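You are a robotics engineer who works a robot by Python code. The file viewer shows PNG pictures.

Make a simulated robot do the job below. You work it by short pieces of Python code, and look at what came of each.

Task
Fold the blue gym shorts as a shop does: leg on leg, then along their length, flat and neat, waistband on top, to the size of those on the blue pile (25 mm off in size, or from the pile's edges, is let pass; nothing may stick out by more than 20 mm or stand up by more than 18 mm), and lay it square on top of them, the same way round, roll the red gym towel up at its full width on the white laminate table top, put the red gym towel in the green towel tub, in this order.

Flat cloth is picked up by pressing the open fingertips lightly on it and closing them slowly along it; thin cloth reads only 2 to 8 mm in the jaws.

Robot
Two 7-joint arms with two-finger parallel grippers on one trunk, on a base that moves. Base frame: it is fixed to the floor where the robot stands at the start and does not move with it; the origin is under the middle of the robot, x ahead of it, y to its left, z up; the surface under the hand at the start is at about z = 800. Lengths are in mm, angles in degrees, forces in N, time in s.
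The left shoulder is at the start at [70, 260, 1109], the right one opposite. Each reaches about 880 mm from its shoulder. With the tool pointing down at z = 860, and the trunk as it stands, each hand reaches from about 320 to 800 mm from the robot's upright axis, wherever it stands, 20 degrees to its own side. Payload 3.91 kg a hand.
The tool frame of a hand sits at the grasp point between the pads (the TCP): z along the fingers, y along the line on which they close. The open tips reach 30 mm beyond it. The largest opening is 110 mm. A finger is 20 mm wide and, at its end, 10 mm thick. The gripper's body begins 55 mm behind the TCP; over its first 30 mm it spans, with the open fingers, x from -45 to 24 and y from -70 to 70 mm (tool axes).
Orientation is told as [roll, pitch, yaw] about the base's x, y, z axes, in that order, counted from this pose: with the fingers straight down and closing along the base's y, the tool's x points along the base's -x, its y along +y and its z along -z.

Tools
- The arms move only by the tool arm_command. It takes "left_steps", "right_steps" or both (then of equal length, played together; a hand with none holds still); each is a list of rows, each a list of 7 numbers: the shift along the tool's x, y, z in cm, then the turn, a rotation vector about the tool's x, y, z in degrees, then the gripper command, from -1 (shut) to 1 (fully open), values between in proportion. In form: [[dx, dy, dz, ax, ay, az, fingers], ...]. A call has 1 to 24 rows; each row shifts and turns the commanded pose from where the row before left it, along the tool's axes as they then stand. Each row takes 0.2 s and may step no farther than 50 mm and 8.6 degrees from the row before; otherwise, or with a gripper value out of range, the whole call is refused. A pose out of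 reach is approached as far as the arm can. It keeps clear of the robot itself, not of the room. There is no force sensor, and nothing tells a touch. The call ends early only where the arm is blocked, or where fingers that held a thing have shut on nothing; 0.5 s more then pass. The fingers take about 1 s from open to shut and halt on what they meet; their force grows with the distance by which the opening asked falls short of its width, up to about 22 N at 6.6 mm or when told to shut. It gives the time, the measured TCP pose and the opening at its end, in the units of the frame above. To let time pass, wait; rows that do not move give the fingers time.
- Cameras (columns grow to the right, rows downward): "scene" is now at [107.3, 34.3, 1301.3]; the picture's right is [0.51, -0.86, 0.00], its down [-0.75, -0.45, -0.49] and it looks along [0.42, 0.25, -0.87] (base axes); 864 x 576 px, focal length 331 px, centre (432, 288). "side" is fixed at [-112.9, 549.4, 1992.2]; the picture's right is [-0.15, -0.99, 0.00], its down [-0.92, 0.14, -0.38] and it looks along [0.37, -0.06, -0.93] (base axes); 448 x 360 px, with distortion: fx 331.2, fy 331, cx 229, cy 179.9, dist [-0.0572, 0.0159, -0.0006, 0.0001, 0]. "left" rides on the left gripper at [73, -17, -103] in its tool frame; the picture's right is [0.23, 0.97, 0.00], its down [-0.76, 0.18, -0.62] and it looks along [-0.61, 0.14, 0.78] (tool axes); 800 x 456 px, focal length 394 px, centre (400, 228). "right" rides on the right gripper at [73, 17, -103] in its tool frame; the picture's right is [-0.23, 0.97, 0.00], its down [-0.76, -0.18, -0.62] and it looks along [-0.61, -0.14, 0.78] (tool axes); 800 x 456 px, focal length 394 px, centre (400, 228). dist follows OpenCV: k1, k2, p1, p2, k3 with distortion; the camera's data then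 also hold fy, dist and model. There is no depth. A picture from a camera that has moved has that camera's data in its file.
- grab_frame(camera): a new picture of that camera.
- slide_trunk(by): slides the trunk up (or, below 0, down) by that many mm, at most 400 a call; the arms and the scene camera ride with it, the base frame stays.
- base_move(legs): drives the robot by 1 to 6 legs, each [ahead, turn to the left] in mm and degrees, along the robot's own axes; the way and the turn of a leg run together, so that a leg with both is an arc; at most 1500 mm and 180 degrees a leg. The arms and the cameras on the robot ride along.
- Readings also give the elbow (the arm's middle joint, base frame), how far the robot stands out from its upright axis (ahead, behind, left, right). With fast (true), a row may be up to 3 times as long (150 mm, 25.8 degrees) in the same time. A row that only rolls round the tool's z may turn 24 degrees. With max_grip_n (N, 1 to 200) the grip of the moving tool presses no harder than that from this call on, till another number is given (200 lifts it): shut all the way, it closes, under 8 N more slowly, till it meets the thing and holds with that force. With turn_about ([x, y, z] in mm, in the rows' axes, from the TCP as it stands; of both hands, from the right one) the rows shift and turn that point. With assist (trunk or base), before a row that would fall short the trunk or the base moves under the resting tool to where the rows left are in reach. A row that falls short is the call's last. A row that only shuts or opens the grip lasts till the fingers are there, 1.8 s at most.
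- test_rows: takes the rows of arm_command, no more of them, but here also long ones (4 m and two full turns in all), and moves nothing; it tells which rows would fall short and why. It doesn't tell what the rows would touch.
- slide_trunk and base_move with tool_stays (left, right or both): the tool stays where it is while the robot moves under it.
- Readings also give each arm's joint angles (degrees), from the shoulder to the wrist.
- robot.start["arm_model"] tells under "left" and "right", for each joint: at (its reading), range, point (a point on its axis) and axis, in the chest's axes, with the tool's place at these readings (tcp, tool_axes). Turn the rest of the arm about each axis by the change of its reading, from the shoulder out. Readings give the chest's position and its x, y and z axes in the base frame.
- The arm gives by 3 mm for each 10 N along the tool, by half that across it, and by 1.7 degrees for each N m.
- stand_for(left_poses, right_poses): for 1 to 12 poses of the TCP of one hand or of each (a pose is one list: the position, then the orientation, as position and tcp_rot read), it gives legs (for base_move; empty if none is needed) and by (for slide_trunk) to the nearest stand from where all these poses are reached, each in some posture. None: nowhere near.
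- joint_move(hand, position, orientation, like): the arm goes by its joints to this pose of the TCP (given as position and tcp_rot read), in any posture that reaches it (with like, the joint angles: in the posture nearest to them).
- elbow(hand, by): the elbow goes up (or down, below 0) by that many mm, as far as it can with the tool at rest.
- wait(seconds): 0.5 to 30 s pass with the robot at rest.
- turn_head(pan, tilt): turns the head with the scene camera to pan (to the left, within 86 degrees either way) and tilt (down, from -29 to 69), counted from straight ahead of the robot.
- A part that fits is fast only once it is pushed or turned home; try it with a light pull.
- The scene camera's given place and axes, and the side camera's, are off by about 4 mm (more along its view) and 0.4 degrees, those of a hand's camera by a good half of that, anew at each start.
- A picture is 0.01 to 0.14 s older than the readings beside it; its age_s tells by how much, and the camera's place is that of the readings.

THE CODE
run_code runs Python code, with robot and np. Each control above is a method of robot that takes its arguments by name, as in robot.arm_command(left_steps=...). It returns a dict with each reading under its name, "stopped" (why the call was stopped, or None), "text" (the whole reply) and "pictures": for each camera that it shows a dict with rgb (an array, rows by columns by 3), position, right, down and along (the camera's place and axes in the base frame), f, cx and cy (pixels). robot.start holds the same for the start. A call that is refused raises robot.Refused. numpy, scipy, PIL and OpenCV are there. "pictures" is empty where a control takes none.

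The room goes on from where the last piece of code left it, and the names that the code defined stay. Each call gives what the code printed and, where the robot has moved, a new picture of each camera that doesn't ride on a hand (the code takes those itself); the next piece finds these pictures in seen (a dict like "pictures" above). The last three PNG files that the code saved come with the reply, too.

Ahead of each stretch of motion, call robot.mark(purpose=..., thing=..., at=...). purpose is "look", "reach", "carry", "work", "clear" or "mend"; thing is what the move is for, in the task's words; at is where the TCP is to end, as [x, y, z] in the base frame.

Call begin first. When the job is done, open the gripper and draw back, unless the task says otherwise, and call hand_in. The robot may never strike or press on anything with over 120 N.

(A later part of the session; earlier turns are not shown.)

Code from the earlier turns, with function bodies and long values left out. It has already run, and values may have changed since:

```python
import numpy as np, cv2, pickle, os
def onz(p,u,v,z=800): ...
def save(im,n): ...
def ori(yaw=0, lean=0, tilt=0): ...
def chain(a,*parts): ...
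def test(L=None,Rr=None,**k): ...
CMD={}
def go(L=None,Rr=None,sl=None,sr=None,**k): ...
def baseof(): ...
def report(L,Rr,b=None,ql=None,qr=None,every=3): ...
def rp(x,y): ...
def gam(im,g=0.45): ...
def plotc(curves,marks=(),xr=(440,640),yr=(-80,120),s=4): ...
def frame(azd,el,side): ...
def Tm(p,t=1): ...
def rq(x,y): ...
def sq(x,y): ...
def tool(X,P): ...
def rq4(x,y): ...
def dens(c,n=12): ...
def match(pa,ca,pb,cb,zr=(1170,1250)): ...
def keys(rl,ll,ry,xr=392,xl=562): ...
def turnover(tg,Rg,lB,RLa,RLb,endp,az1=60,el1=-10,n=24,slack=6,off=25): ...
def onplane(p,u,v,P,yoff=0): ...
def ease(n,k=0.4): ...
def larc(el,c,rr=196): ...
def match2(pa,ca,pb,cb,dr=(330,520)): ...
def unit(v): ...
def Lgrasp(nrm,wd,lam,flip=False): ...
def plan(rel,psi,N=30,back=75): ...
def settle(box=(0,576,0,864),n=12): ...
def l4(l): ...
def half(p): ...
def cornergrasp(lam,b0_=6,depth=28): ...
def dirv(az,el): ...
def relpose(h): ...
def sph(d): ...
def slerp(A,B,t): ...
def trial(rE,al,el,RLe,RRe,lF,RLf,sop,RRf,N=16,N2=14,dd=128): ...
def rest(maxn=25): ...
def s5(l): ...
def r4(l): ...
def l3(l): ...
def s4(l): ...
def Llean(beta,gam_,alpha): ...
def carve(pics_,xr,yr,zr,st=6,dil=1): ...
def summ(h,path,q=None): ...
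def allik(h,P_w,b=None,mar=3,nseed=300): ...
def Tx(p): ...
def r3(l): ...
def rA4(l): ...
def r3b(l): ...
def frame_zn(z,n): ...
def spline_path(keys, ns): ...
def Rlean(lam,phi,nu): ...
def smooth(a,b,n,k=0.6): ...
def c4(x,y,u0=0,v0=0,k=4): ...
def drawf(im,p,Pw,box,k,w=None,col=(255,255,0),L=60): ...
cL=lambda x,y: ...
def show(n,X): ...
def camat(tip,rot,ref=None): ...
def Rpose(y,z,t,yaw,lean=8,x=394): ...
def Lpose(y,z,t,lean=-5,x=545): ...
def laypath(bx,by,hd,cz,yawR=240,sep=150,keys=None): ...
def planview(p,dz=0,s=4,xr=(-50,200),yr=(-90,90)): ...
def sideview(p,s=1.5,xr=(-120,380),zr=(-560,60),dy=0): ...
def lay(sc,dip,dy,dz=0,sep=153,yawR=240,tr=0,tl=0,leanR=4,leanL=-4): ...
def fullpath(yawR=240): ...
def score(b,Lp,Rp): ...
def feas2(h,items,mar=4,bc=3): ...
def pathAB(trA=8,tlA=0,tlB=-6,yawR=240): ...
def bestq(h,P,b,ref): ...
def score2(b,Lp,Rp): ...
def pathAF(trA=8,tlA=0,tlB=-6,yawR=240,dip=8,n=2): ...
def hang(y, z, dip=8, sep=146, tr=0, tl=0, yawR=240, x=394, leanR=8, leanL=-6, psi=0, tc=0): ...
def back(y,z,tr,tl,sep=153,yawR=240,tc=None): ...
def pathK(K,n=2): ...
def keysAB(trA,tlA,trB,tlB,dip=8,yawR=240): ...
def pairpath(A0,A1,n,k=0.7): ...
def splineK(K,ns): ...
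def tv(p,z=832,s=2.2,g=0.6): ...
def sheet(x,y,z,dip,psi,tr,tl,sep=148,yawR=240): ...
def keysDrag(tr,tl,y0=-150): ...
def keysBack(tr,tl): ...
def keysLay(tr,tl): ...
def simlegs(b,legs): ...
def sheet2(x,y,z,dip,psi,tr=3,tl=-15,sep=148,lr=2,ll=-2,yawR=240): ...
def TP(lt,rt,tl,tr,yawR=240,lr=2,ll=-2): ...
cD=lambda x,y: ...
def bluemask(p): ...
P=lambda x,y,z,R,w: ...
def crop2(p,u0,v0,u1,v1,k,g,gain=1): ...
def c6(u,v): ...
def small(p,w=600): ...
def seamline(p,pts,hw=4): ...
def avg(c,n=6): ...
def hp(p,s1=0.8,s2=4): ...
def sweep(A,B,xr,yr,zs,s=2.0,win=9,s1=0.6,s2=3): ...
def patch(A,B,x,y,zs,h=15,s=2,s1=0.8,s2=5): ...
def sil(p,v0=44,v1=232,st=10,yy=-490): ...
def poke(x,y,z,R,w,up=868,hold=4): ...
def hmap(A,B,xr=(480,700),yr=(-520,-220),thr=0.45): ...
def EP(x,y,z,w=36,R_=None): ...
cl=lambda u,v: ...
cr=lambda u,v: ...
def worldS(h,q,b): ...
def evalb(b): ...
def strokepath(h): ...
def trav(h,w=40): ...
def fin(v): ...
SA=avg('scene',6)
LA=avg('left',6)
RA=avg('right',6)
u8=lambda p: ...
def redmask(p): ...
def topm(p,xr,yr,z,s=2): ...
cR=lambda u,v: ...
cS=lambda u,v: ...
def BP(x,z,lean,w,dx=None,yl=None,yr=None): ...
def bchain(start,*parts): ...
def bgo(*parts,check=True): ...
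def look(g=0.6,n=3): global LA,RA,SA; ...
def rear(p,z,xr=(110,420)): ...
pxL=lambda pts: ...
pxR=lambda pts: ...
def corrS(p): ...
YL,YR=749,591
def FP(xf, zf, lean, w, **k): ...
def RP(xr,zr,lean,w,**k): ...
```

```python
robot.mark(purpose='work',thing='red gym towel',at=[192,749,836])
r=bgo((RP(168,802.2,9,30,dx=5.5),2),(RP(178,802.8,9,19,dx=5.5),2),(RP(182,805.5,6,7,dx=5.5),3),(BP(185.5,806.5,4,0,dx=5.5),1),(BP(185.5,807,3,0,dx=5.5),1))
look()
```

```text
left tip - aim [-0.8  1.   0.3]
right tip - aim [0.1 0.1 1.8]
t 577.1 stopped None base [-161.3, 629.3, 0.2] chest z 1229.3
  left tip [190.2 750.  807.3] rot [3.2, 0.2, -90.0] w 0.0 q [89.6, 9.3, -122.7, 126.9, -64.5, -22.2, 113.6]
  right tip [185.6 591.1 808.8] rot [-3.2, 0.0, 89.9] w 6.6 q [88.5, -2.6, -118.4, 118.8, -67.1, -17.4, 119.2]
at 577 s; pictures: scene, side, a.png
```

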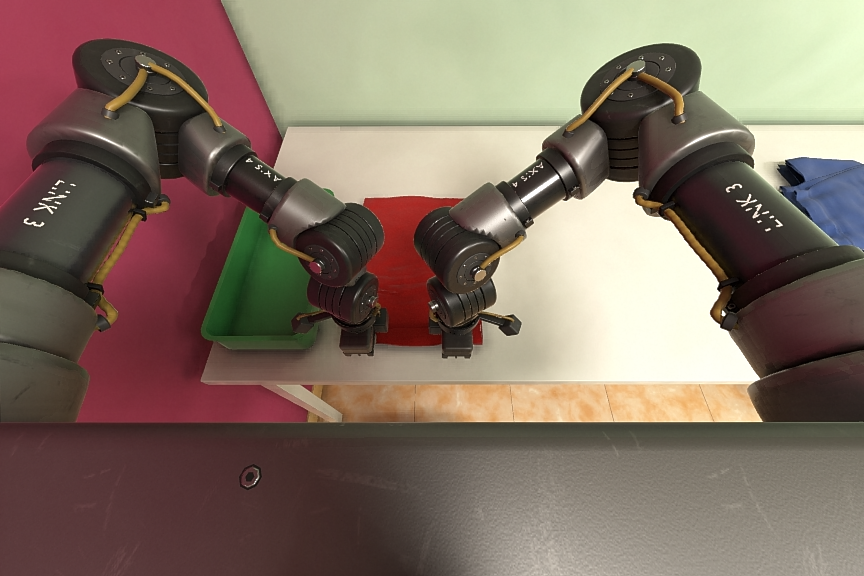

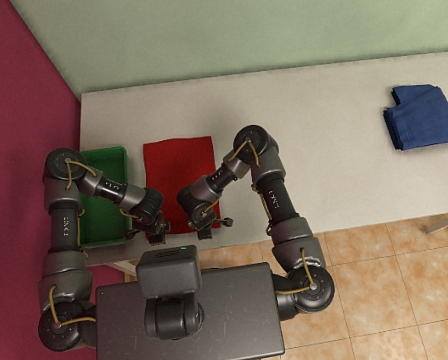

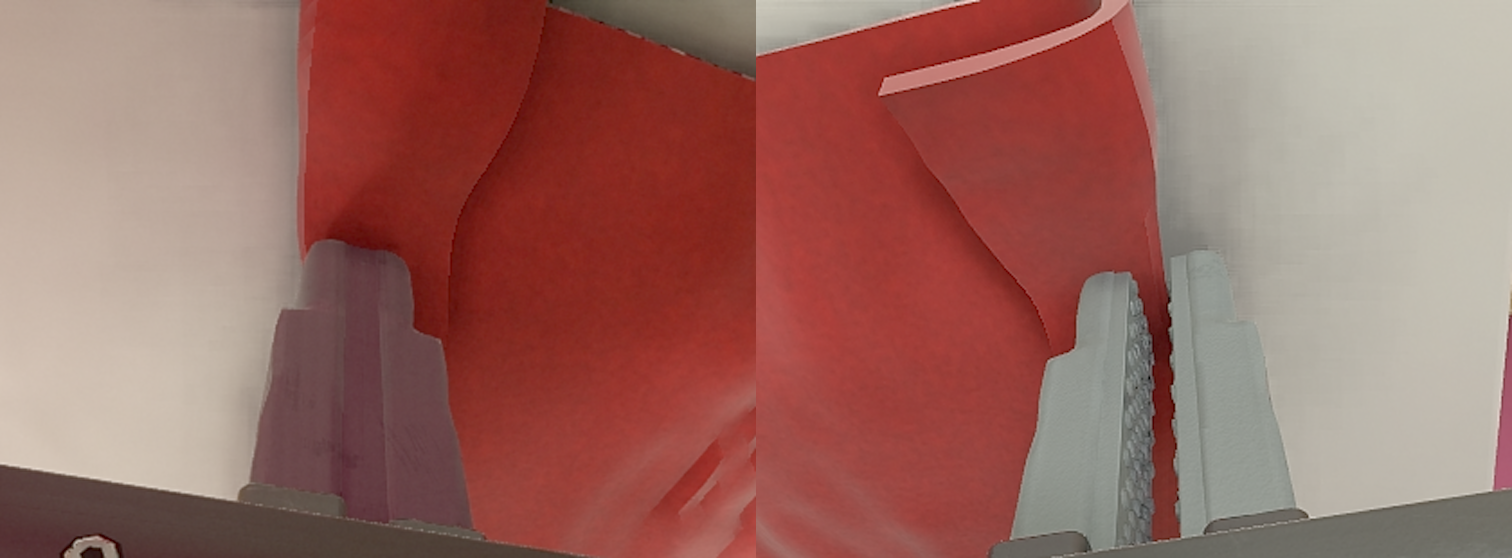

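```python
for nm,pts in (('edge',[(545,20),(510,130),(470,200),(452,260),(448,330)]),('rear',[(298,60),(298,180),(303,255)])):
    print(nm,[onz(LA,u,v,808).round(0) for u,v in pxL(pts)])
print('R edge',[onz(RA,u,v,809).round(0) for u,v in pxR([(880,95),(960,215),(1030,295),(1050,350)])])
al=CMD['left']; RL=ori(270,0,0)
robot.mark(purpose='mend',thing='red gym towel',at=[195,749,834])
L=chain(al,(P(192,749,822,RL,8),1),(P(195,749,828,RL,46),3))
r=go(L,None,sl=al); look()
```

```text
edge [array([208., 808., 808.]), array([209., 790., 808.]), array([206., 776., 808.]), array([207., 763., 808.]), array([211., 746., 808.])]
rear [array([169., 793., 808.]), array([173., 773., 808.]), array([177., 758., 808.])]
R edge [array([224., 540., 809.]), array([219., 565., 809.]), array([211., 585., 809.]), array([212., 599., 809.])]
left tip - aim [-0.6  1.4 -0.4]
t 578.4 stopped None base [-161.3, 629.3, 0.2] chest z 1229.4
  left tip [194.4 750.4 827.6] rot [0.1, 0.1, -90.1] w 46.4 q [92.3, 11.2, -120.3, 126.7, -64.2, -15.5, 111.3]
  right tip [185.6 591.1 808.7] rot [-3.3, 0.1, 89.8] w 6.6 q [88.5, -2.7, -118.4, 118.8, -67.1, -17.4, 119.3]
at 579 s; pictures: scene, side, a.png
```

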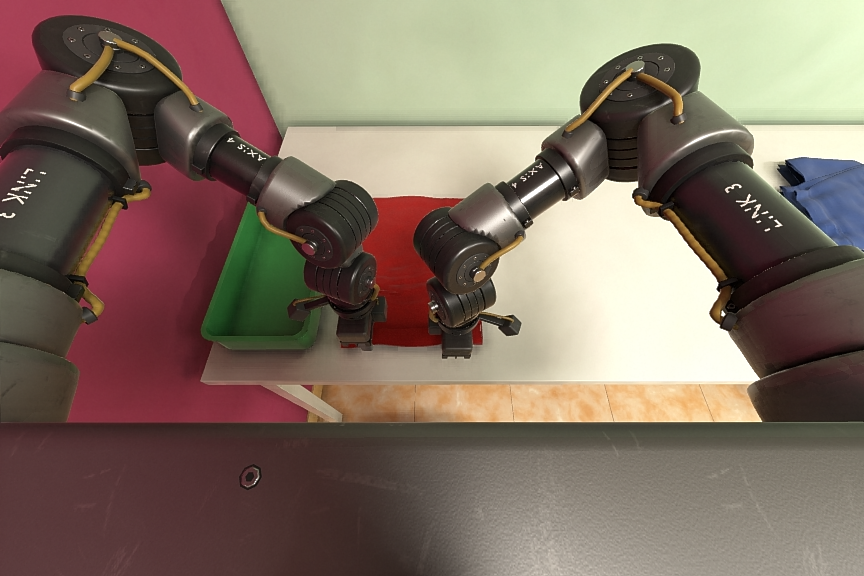

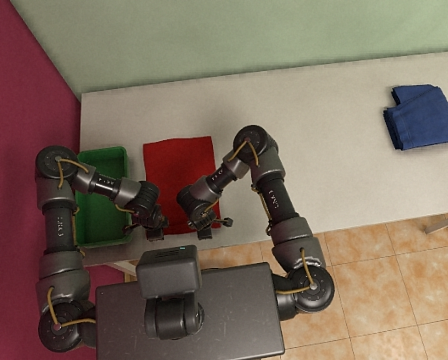

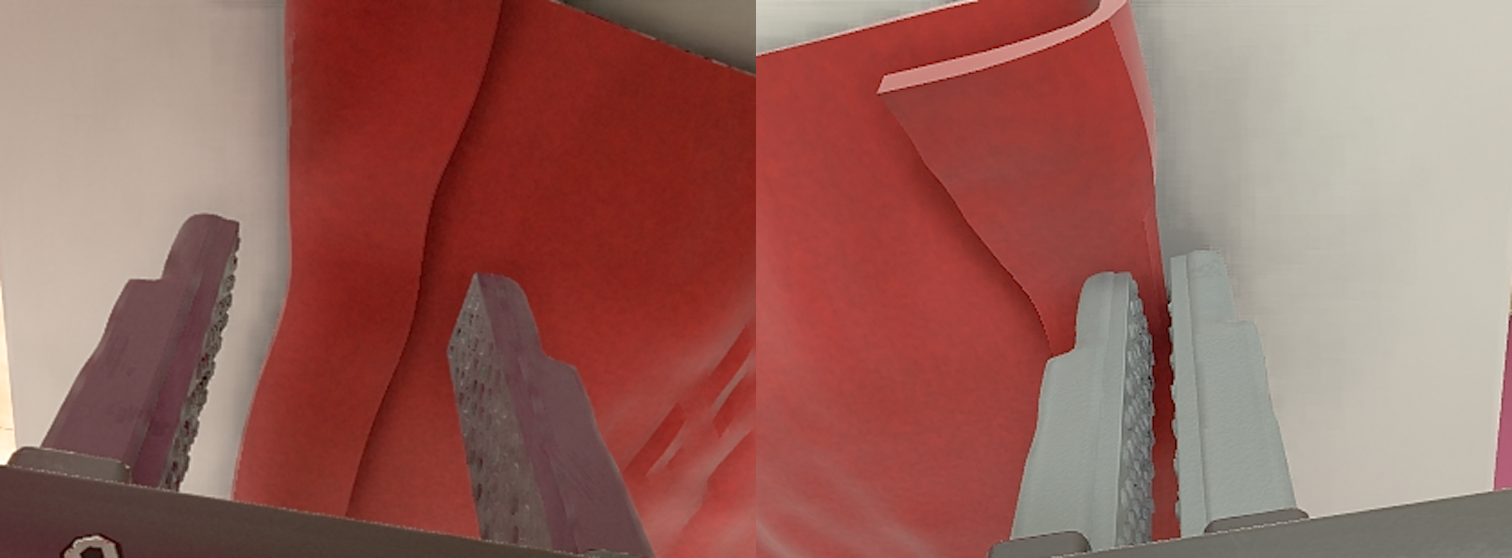

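```python
al=CMD['left']; RL=ori(270,1,0)
L=chain(al,(P(195,749,812,RL,46),1),(P(195,749,803.8,RL,44),2),(P(194.5,749,803.8,RL,30),2),(P(193,749,804,RL,8),5),(P(193,749,804.5,RL,0),1),(P(193,749,804.5,RL,0),1))
r=go(L,None,sl=al); look()
```

```text
left tip - aim [-0.   0.4 -0.1]
t 583.0 stopped None base [-161.3, 629.3, 0.2] chest z 1229.4
  left tip [193.  749.4 804.4] rot [0.9, -0.3, -90.1] w 8.5 q [88.9, 11.1, -121.6, 124.7, -63.6, -19.4, 109.6]
  right tip [185.6 591.1 808.7] rot [-3.3, 0.1, 89.9] w 6.6 q [88.5, -2.7, -118.4, 118.8, -67.1, -17.5, 119.3]
at 583 s; pictures: scene, side, a.png
```

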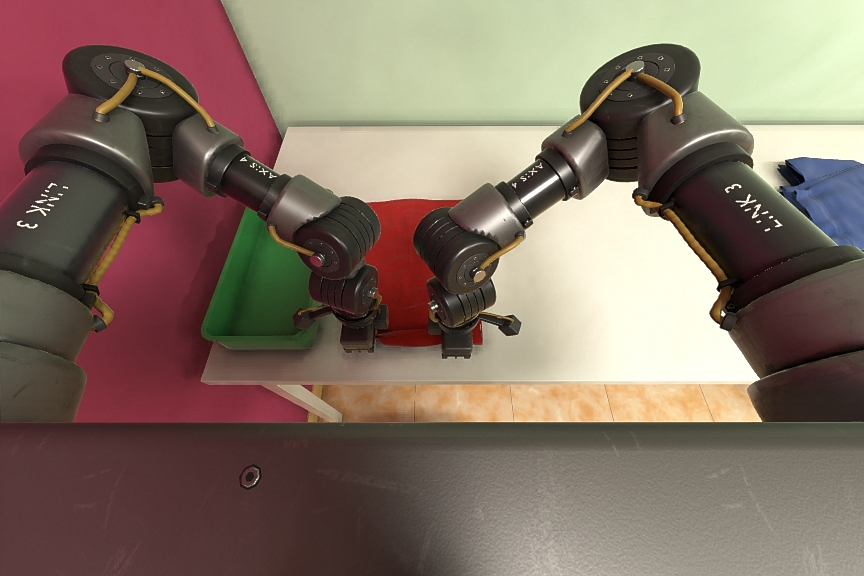

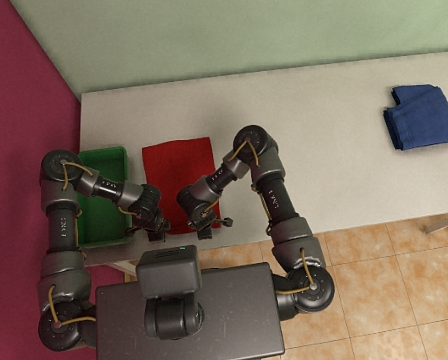

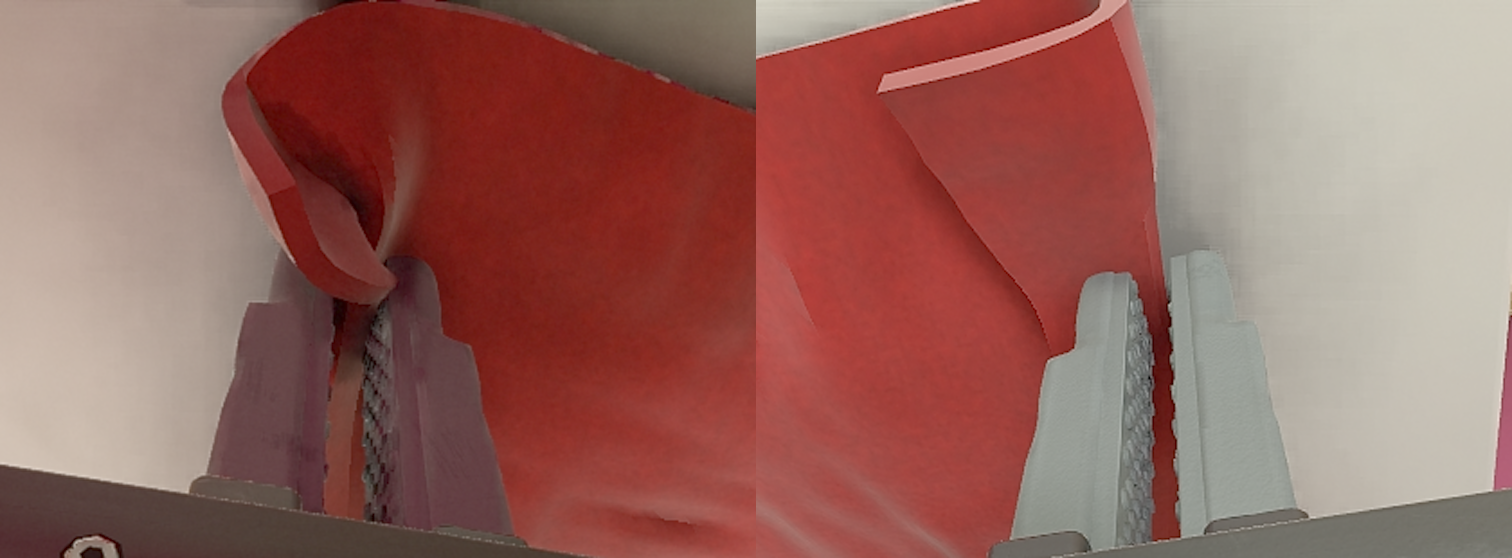

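```python
def B2(xl,zl,xr,zr,lean,wl=0,wr=None,leanr=None):
    return (P(xl,YL,zl,ori(270,lean,0),wl),P(xr,YR,zr,ori(90,lean if leanr is None else leanr,0),wl if wr is None else wr))
robot.mark(purpose='work',thing='red gym towel',at=[235,749,845])
r=bgo((B2(192,814,190,826,-12),2),(B2(196,824,203,840,-28),2))
look(); save(crop2(SA,320,270,510,380,6,0.6),'b.png')
```

```text
left tip - aim [ 0.   0.6 -1. ]
right tip - aim [ 0.4 -0.6 -0.7]
t 584.8 stopped None base [-161.3, 629.3, 0.2] chest z 1228.9
  left tip [196.  749.6 823. ] rot [-28.0, 0.0, -89.9] w 7.8 q [89.3, 13.4, -119.4, 102.9, -62.3, 21.0, 87.8]
  right tip [203.4 590.4 839.3] rot [28.1, 0.1, 90.0] w 3.2 q [88.6, 3.0, -114.1, 94.3, -65.7, 24.9, 91.0]
at 585 s; pictures: scene, side, a.png, b.png
```

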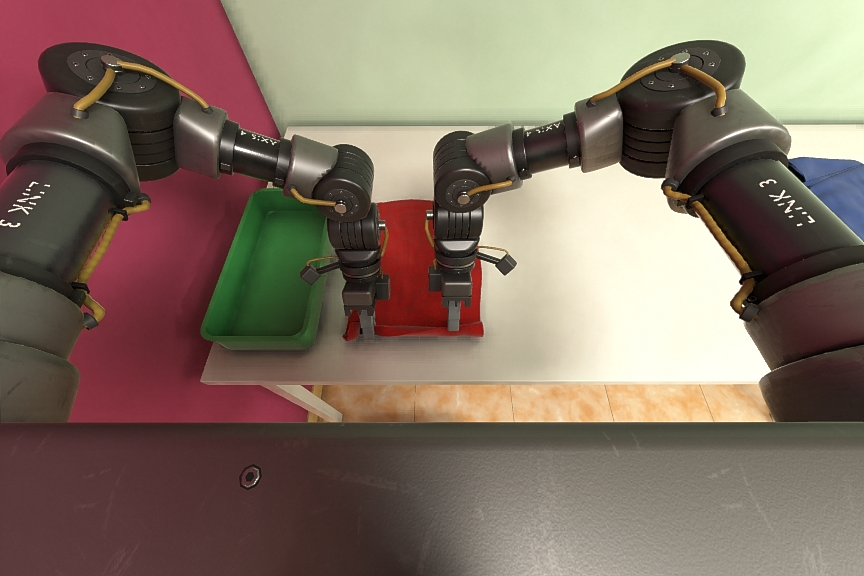

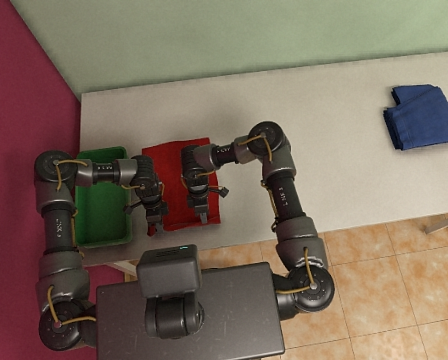

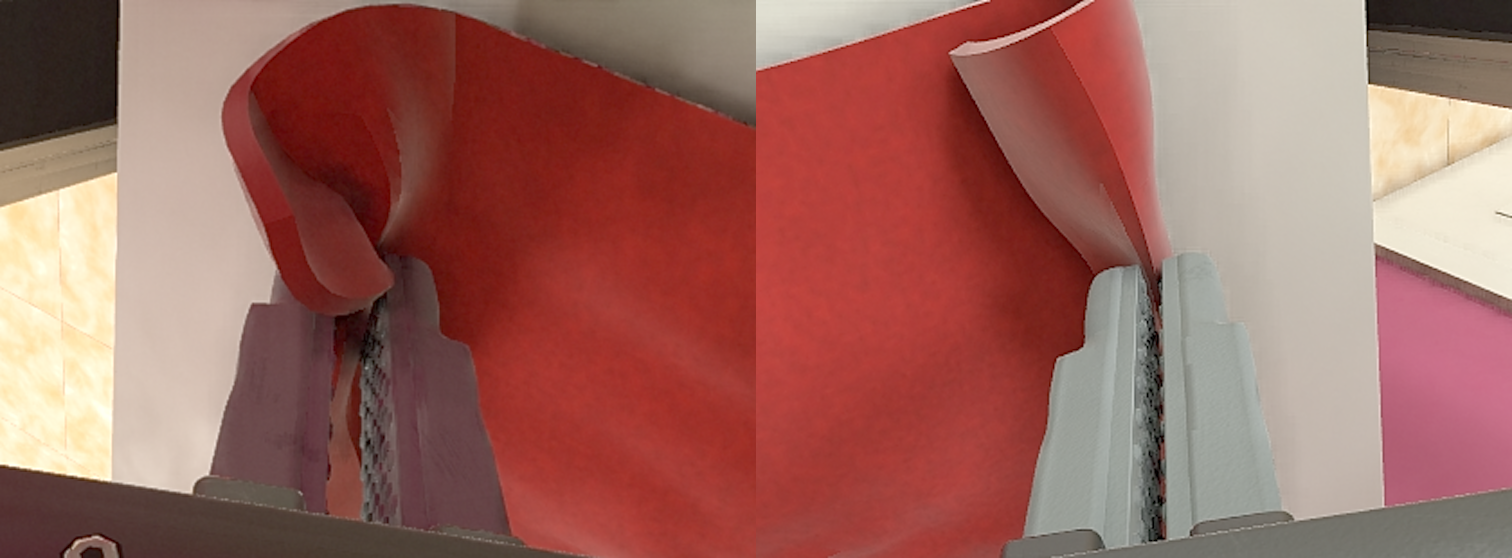

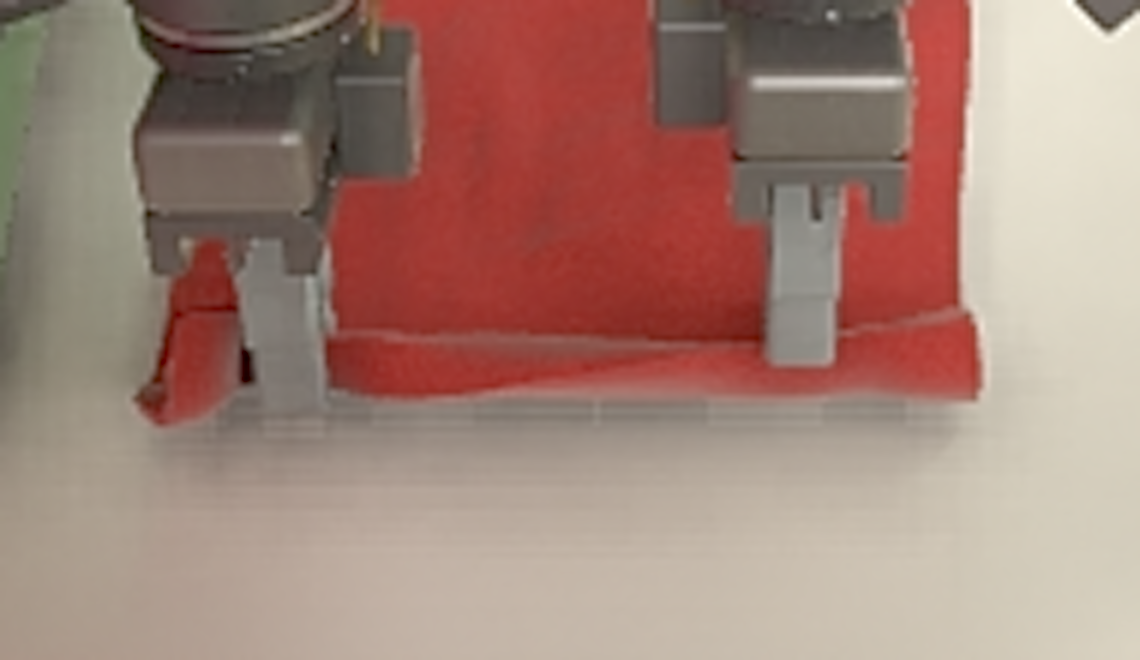

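```python
al=CMD['left']
L=chain(al,(P(201,749,816,ori(270,-22,0),10),1),(P(203,749,813,ori(270,-16,0),36),3))
robot.mark(purpose='mend',thing='red gym towel',at=[211,749,842])
r=go(L,None,sl=al); look(); save(crop2(SA,320,270,510,380,6,0.6),'b.png')
```

```text
left tip - aim [-0.5  1.1 -0.7]
t 586.0 stopped None base [-161.3, 629.3, 0.2] chest z 1229.0
  left tip [202.5 750.1 812.3] rot [-15.9, 0.0, -89.9] w 36.2 q [89.5, 14.3, -119.2, 111.3, -61.3, 5.3, 94.6]
  right tip [203.  590.5 839.6] rot [28.0, 0.1, 90.0] w 3.2 q [88.6, 3.0, -114.1, 94.3, -65.7, 24.9, 91.0]
at 586 s; pictures: scene, side, a.png, b.png
```

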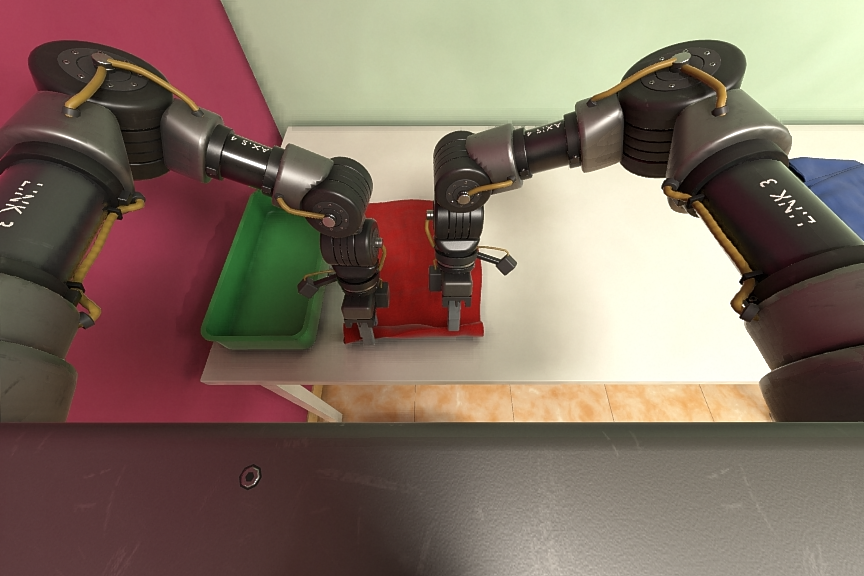

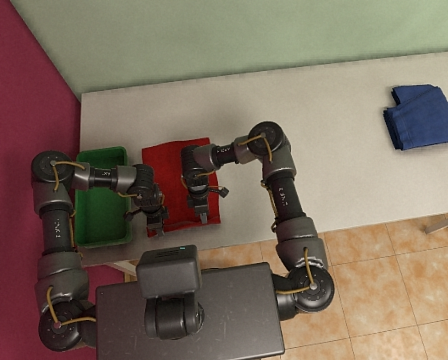

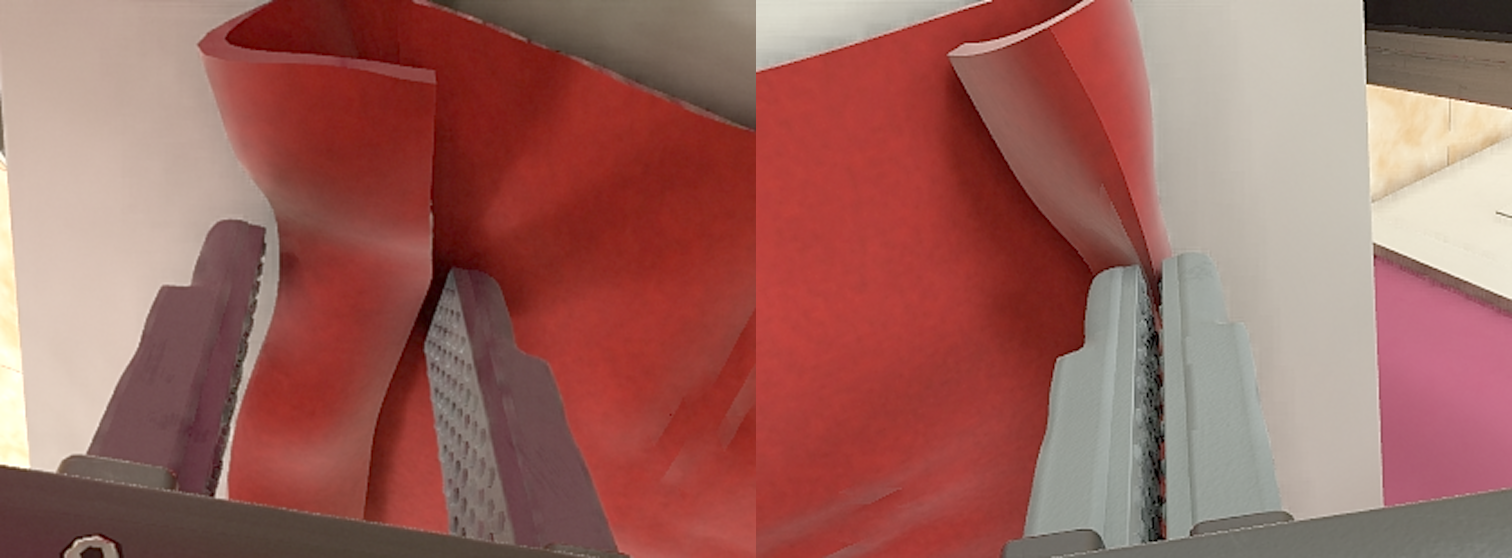

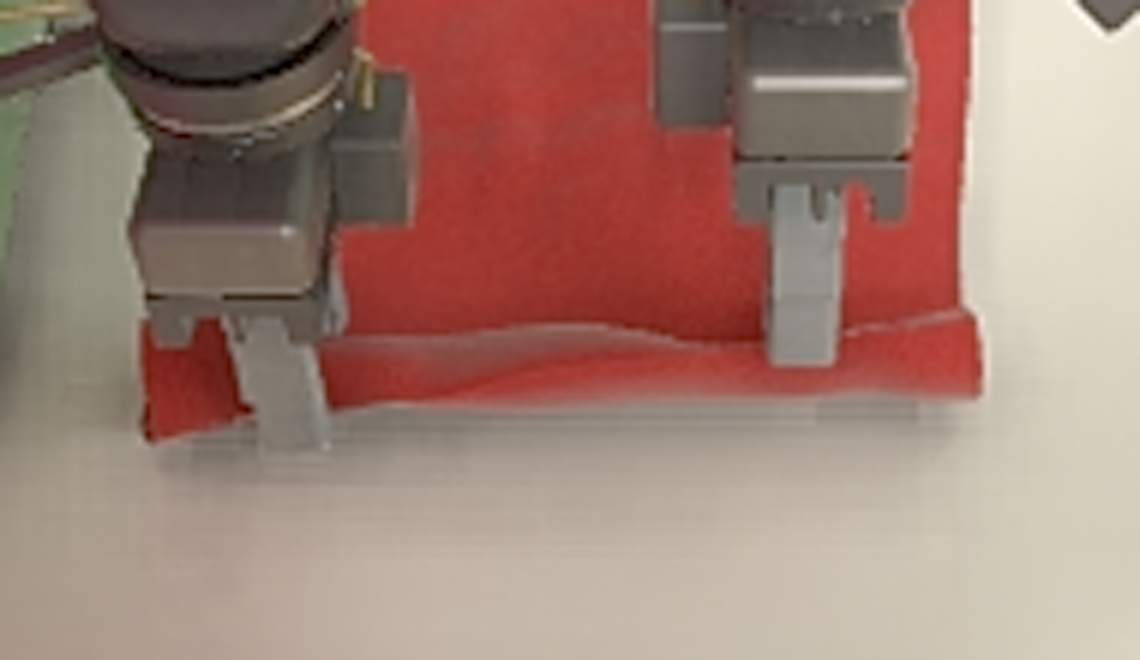

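```python
def RP1(xr,zr,lean,w,h='left'):
    l=np.radians(lean); return P(xr+w/2*np.cos(l),YL if h=='left' else YR,zr+w/2*np.sin(l),ori(270 if h=='left' else 90,lean,0),w)
print([onz(LA,u,v,816).round(0) for u,v in pxL([(275,215),(275,300),(240,400)])],[onz(LA,u,v,810).round(0) for u,v in pxL([(432,250),(410,330),(375,420)])])
al=CMD['left']
L=chain(al,(RP1(180,817,0,40),2),(RP1(178,807,20,40),3),(RP1(186,802.5,21,32),2),(RP1(192,802.8,21,22),2),(RP1(194,806,20,7),3),(RP1(197.5,807.5,19,0),1),(RP1(197.5,808,18,0),1))
report(L,[CMD['right']]*len(L),baseof(),every=3); test(L,None)
```

```text
[array([182., 763., 816.]), array([185., 745., 816.]), array([181., 715., 816.])] [array([214., 764., 810.]), array([215., 745., 810.]), array([213., 719., 810.])]
0 [91, 13, -120, 118, -61, -5, 101] 0 [91, 2, -118, 95, -61, 26, 93] 0 pair 66 body 76 57
3 [93, 2, -129, 132, -66, -34, 127] 0 [92, 2, -119, 95, -59, 27, 93] 0 pair 65 body 57 56
6 [91, -6, -134, 134, -73, -43, 141] 0 [92, 2, -119, 95, -59, 27, 93] 0 pair 68 body 43 56
9 [92, -7, -136, 133, -70, -43, 140] 0 [92, 2, -119, 95, -59, 27, 93] 0 pair 69 body 42 56
12 [91, -4, -133, 133, -71, -41, 137] 0 [92, 2, -119, 95, -59, 27, 93] 0 pair 68 body 46 56
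13 [92, -3, -133, 133, -69, -40, 135] 0 [92, 2, -119, 95, -59, 27, 93] 0 pair 68 body 48 56
left_steps 14 max mm 6.2 max deg 8.0
every row is in reach
at 586 s; pictures: scene, side
```

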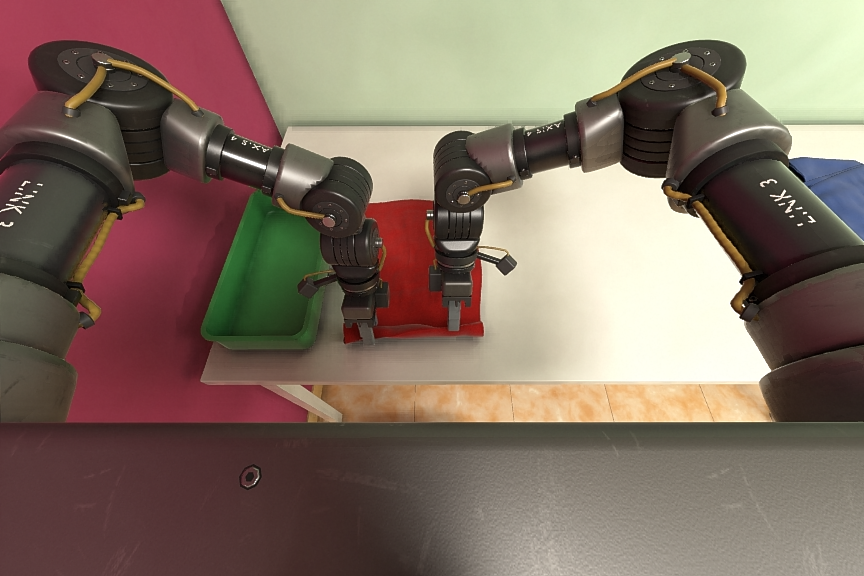

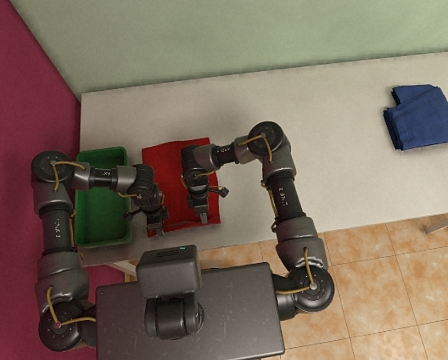

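```python
L=chain(al,(RP1(180,818,0,40),2),(RP1(177,812,20,34),3),(RP1(179,806,21,29),1),(RP1(183,802.6,21,23),2),(RP1(190,803.5,21,12),2),(RP1(192.5,805.5,20,7),1),(RP1(196,807.5,19,0),1),(RP1(196,808,18,0),1))
r=go(L,None,sl=al); look()
```

```text
left tip - aim [-0.4  0.5 -0.2]
t 589.3 stopped None base [-161.3, 629.3, 0.2] chest z 1229.3
  left tip [195.6 749.5 807.8] rot [18.0, 0.1, -90.1] w 9.1 q [90.0, -2.8, -131.3, 133.6, -72.1, -40.4, 136.4]
  right tip [203.1 590.6 839.6] rot [28.0, 0.1, 90.0] w 3.2 q [88.6, 3.0, -114.1, 94.3, -65.7, 24.8, 91.0]
at 589 s; pictures: scene, side, a.png
```

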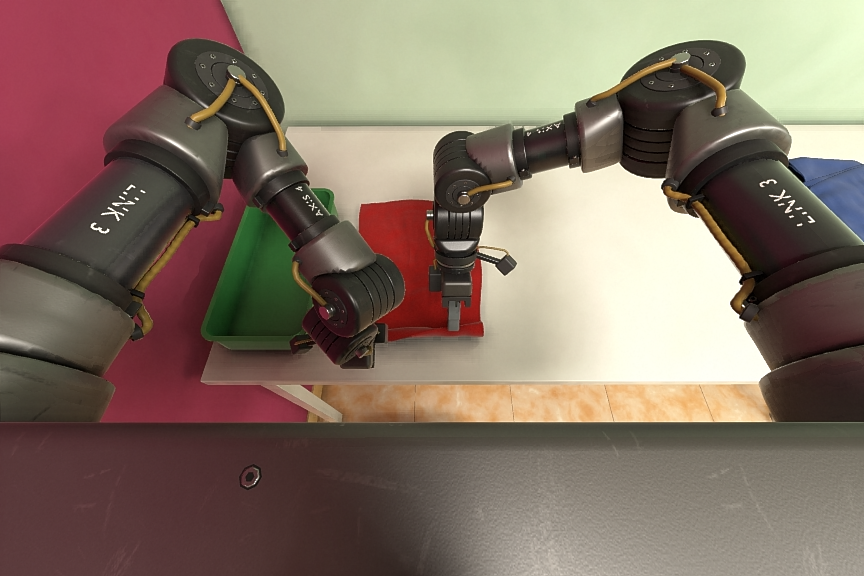

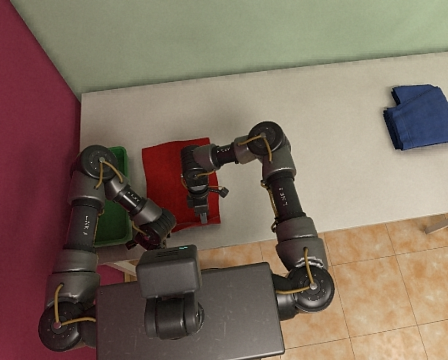

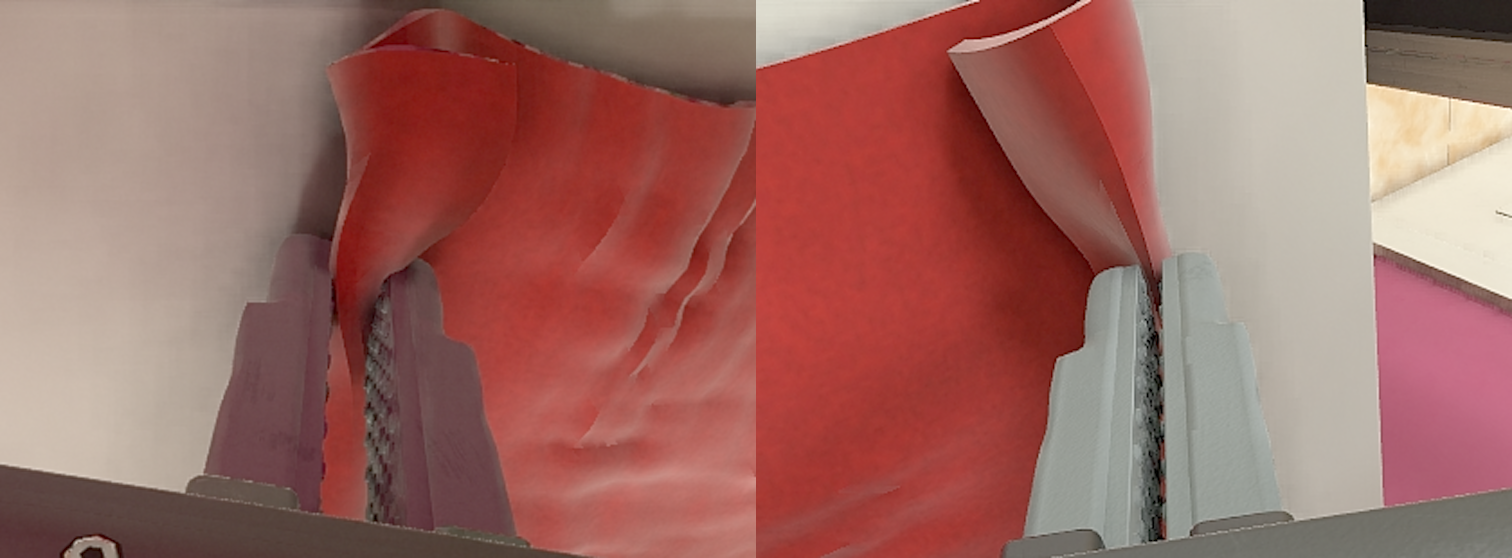

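```python
robot.mark(purpose='work',thing='red gym towel',at=[248,749,842])
r=bgo((B2(196,819,203,840,2,leanr=-28),2),(B2(203,832,206,841,-22,leanr=-30),3),(B2(216,831,222,837,-38,leanr=-40),2),(B2(224,824,231,826,-48),2))
look(); save(crop2(SA,320,250,510,360,6,0.6),'b.png'); print(rear(corrS(SA),812))
```

```text
left tip - aim [ 0.   0.9 -0.2]
right tip - aim [ 0.4  0.2 -0.9]
t 591.6 stopped None base [-161.3, 629.3, 0.2] chest z 1229.2
  left tip [224.  749.9 823.8] rot [-47.9, -0.2, -89.9] w 7.7 q [87.4, 2.0, -131.9, 73.2, -66.9, 54.2, 65.1]
  right tip [231.4 591.2 825.1] rot [47.8, 0.0, 90.0] w 3.0 q [85.0, -10.5, -132.3, 59.1, -70.8, 61.0, 63.5]
[200, 198, 196, 198, 200, 204, 208, 208, 204, None]
at 592 s; pictures: scene, side, a.png, b.png
```

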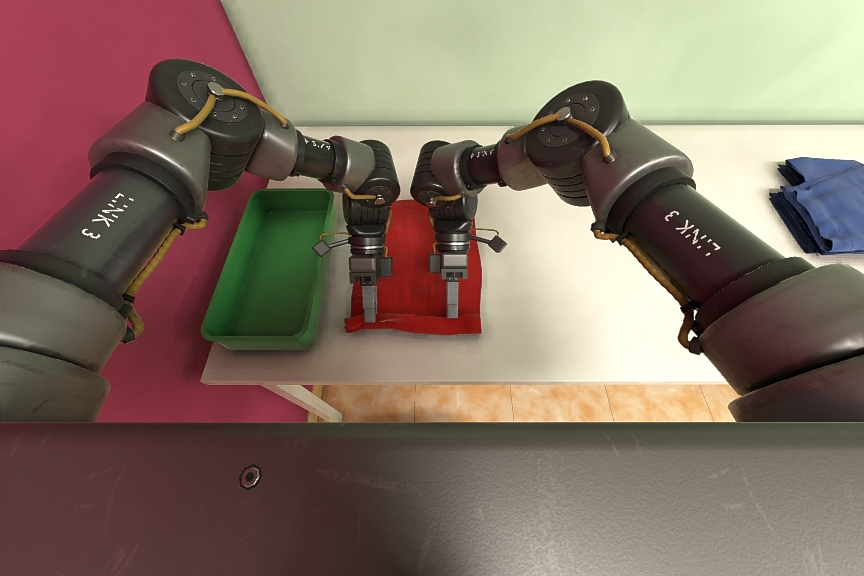

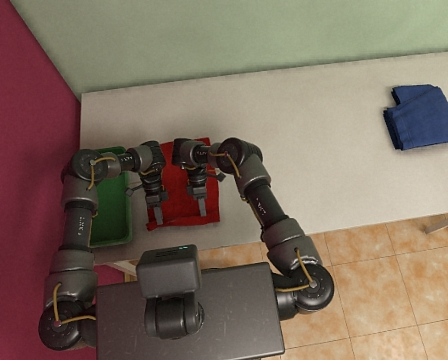

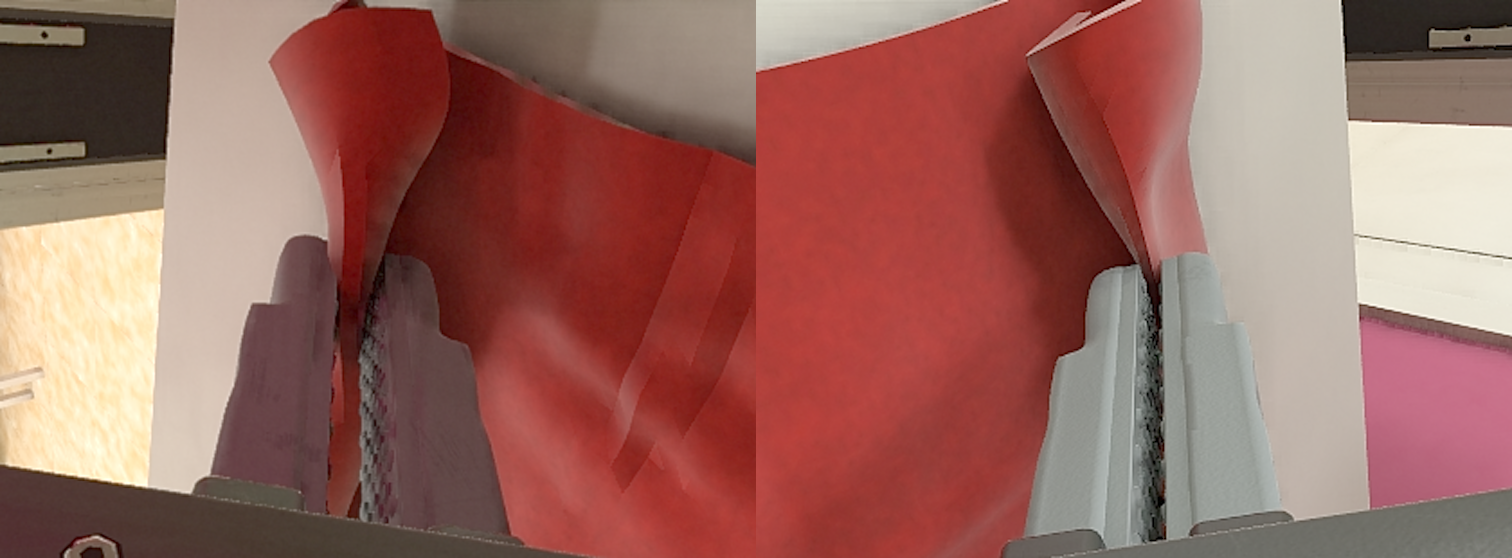

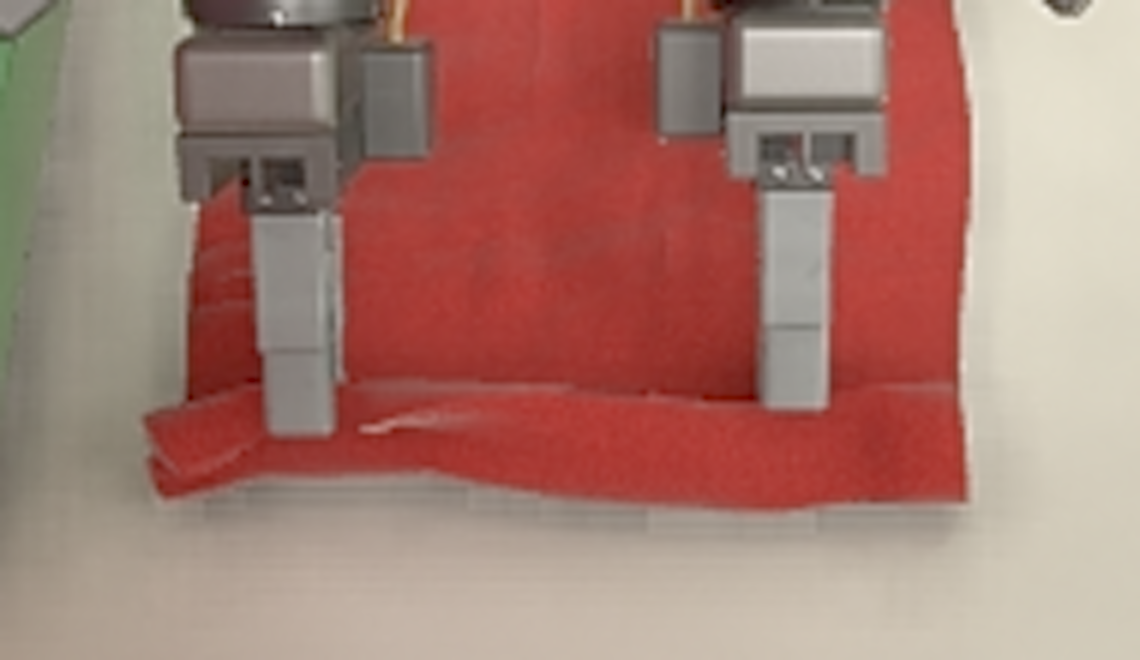

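```python
LA=avg('left',10); pd=avg('side',12); SA=avg('scene',12)
save(crop2(LA,300,0,520,200,5,0.5,1.8),'a.png'); save(crop2(pd,130,125,235,245,8,0.6,1.3),'b.png'); save(crop2(SA,335,295,425,345,12,0.6,1.3),'c.png')
```

```text
at 592 s; pictures: a.png, b.png, c.png
```

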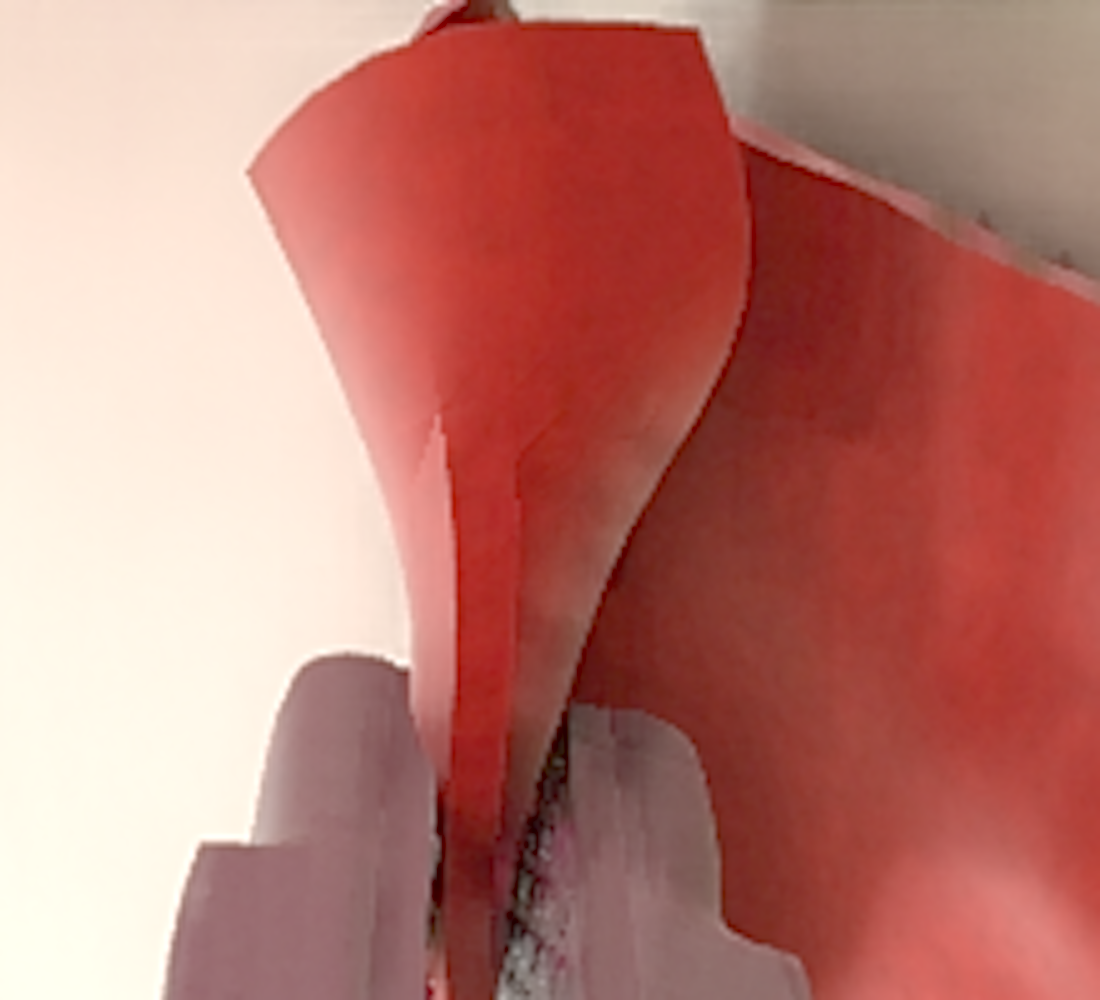

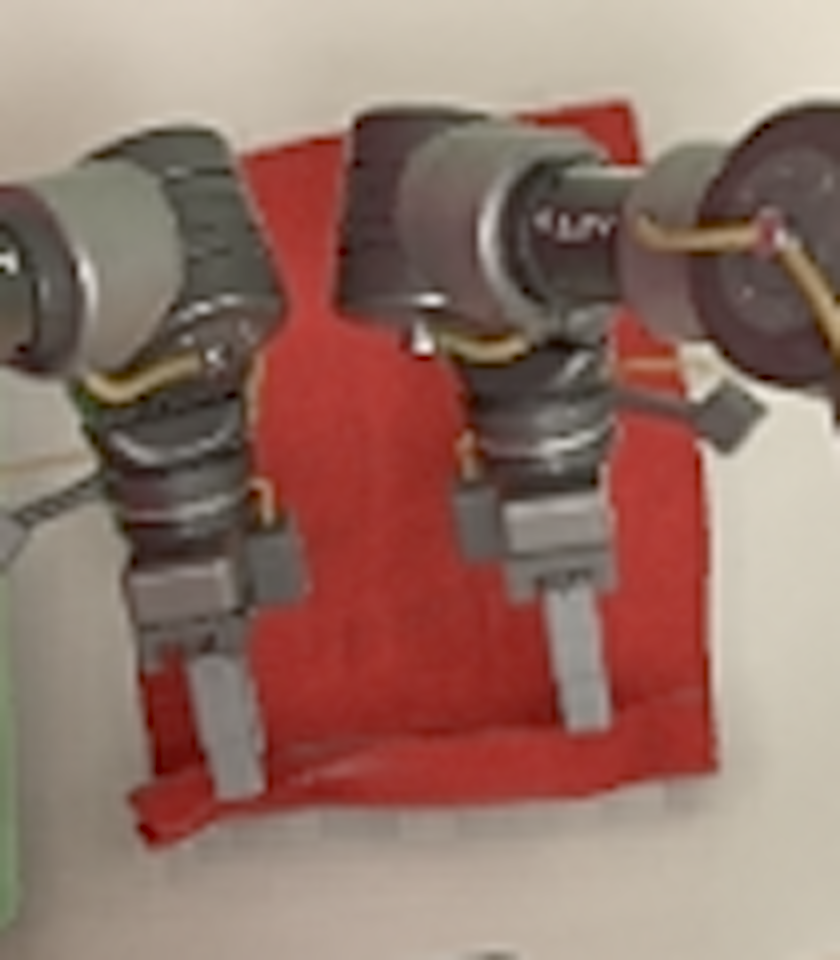

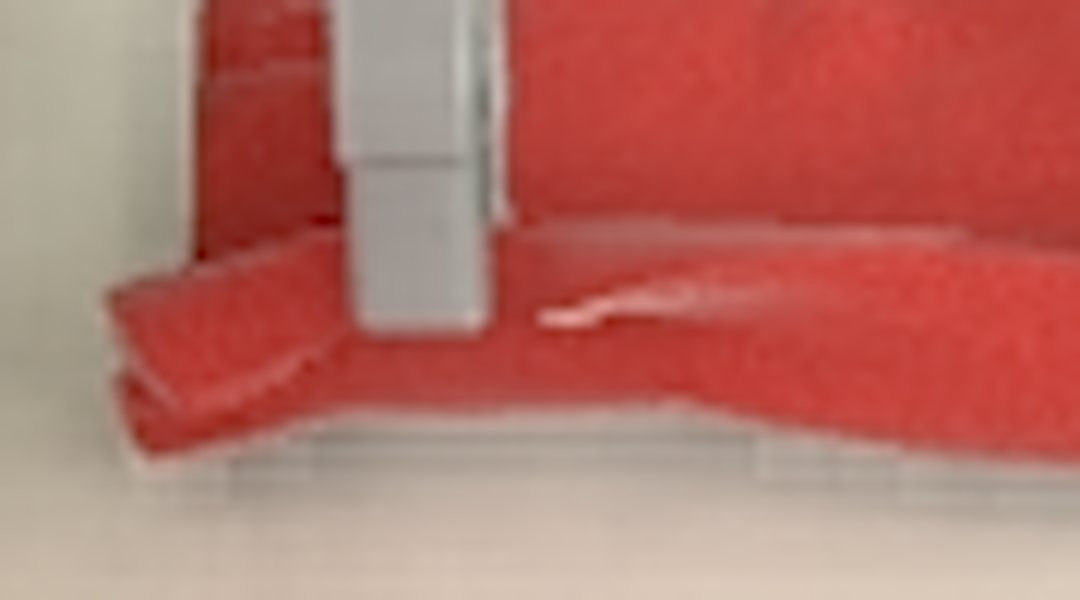

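```python
r=bgo((B2(233,818,238,819,-49),2),(B2(231,823,235,823,-48,24),3),(B2(244,826,246,824,-44,26),2))
look(); save(crop2(SA,320,250,510,360,6,0.6),'b.png'); print(rear(corrS(SA),812))
```

```text
left tip - aim [-0.1  0.9 -0.8]
right tip - aim [ 0.3 -0.2 -0.5]
t 593.5 stopped None base [-161.3, 629.3, 0.2] chest z 1229.2
  left tip [243.9 749.9 825.2] rot [-43.9, 0.0, -89.9] w 24.8 q [88.6, 2.0, -131.4, 72.3, -66.7, 51.9, 65.3]
  right tip [246.3 590.8 823.5] rot [44.0, 0.0, 90.0] w 24.2 q [85.7, -9.8, -130.8, 59.2, -70.7, 57.2, 64.2]
[206, 206, 204, 204, 206, 208, 209, 209, 202, None]
at 594 s; pictures: scene, side, a.png, b.png
```

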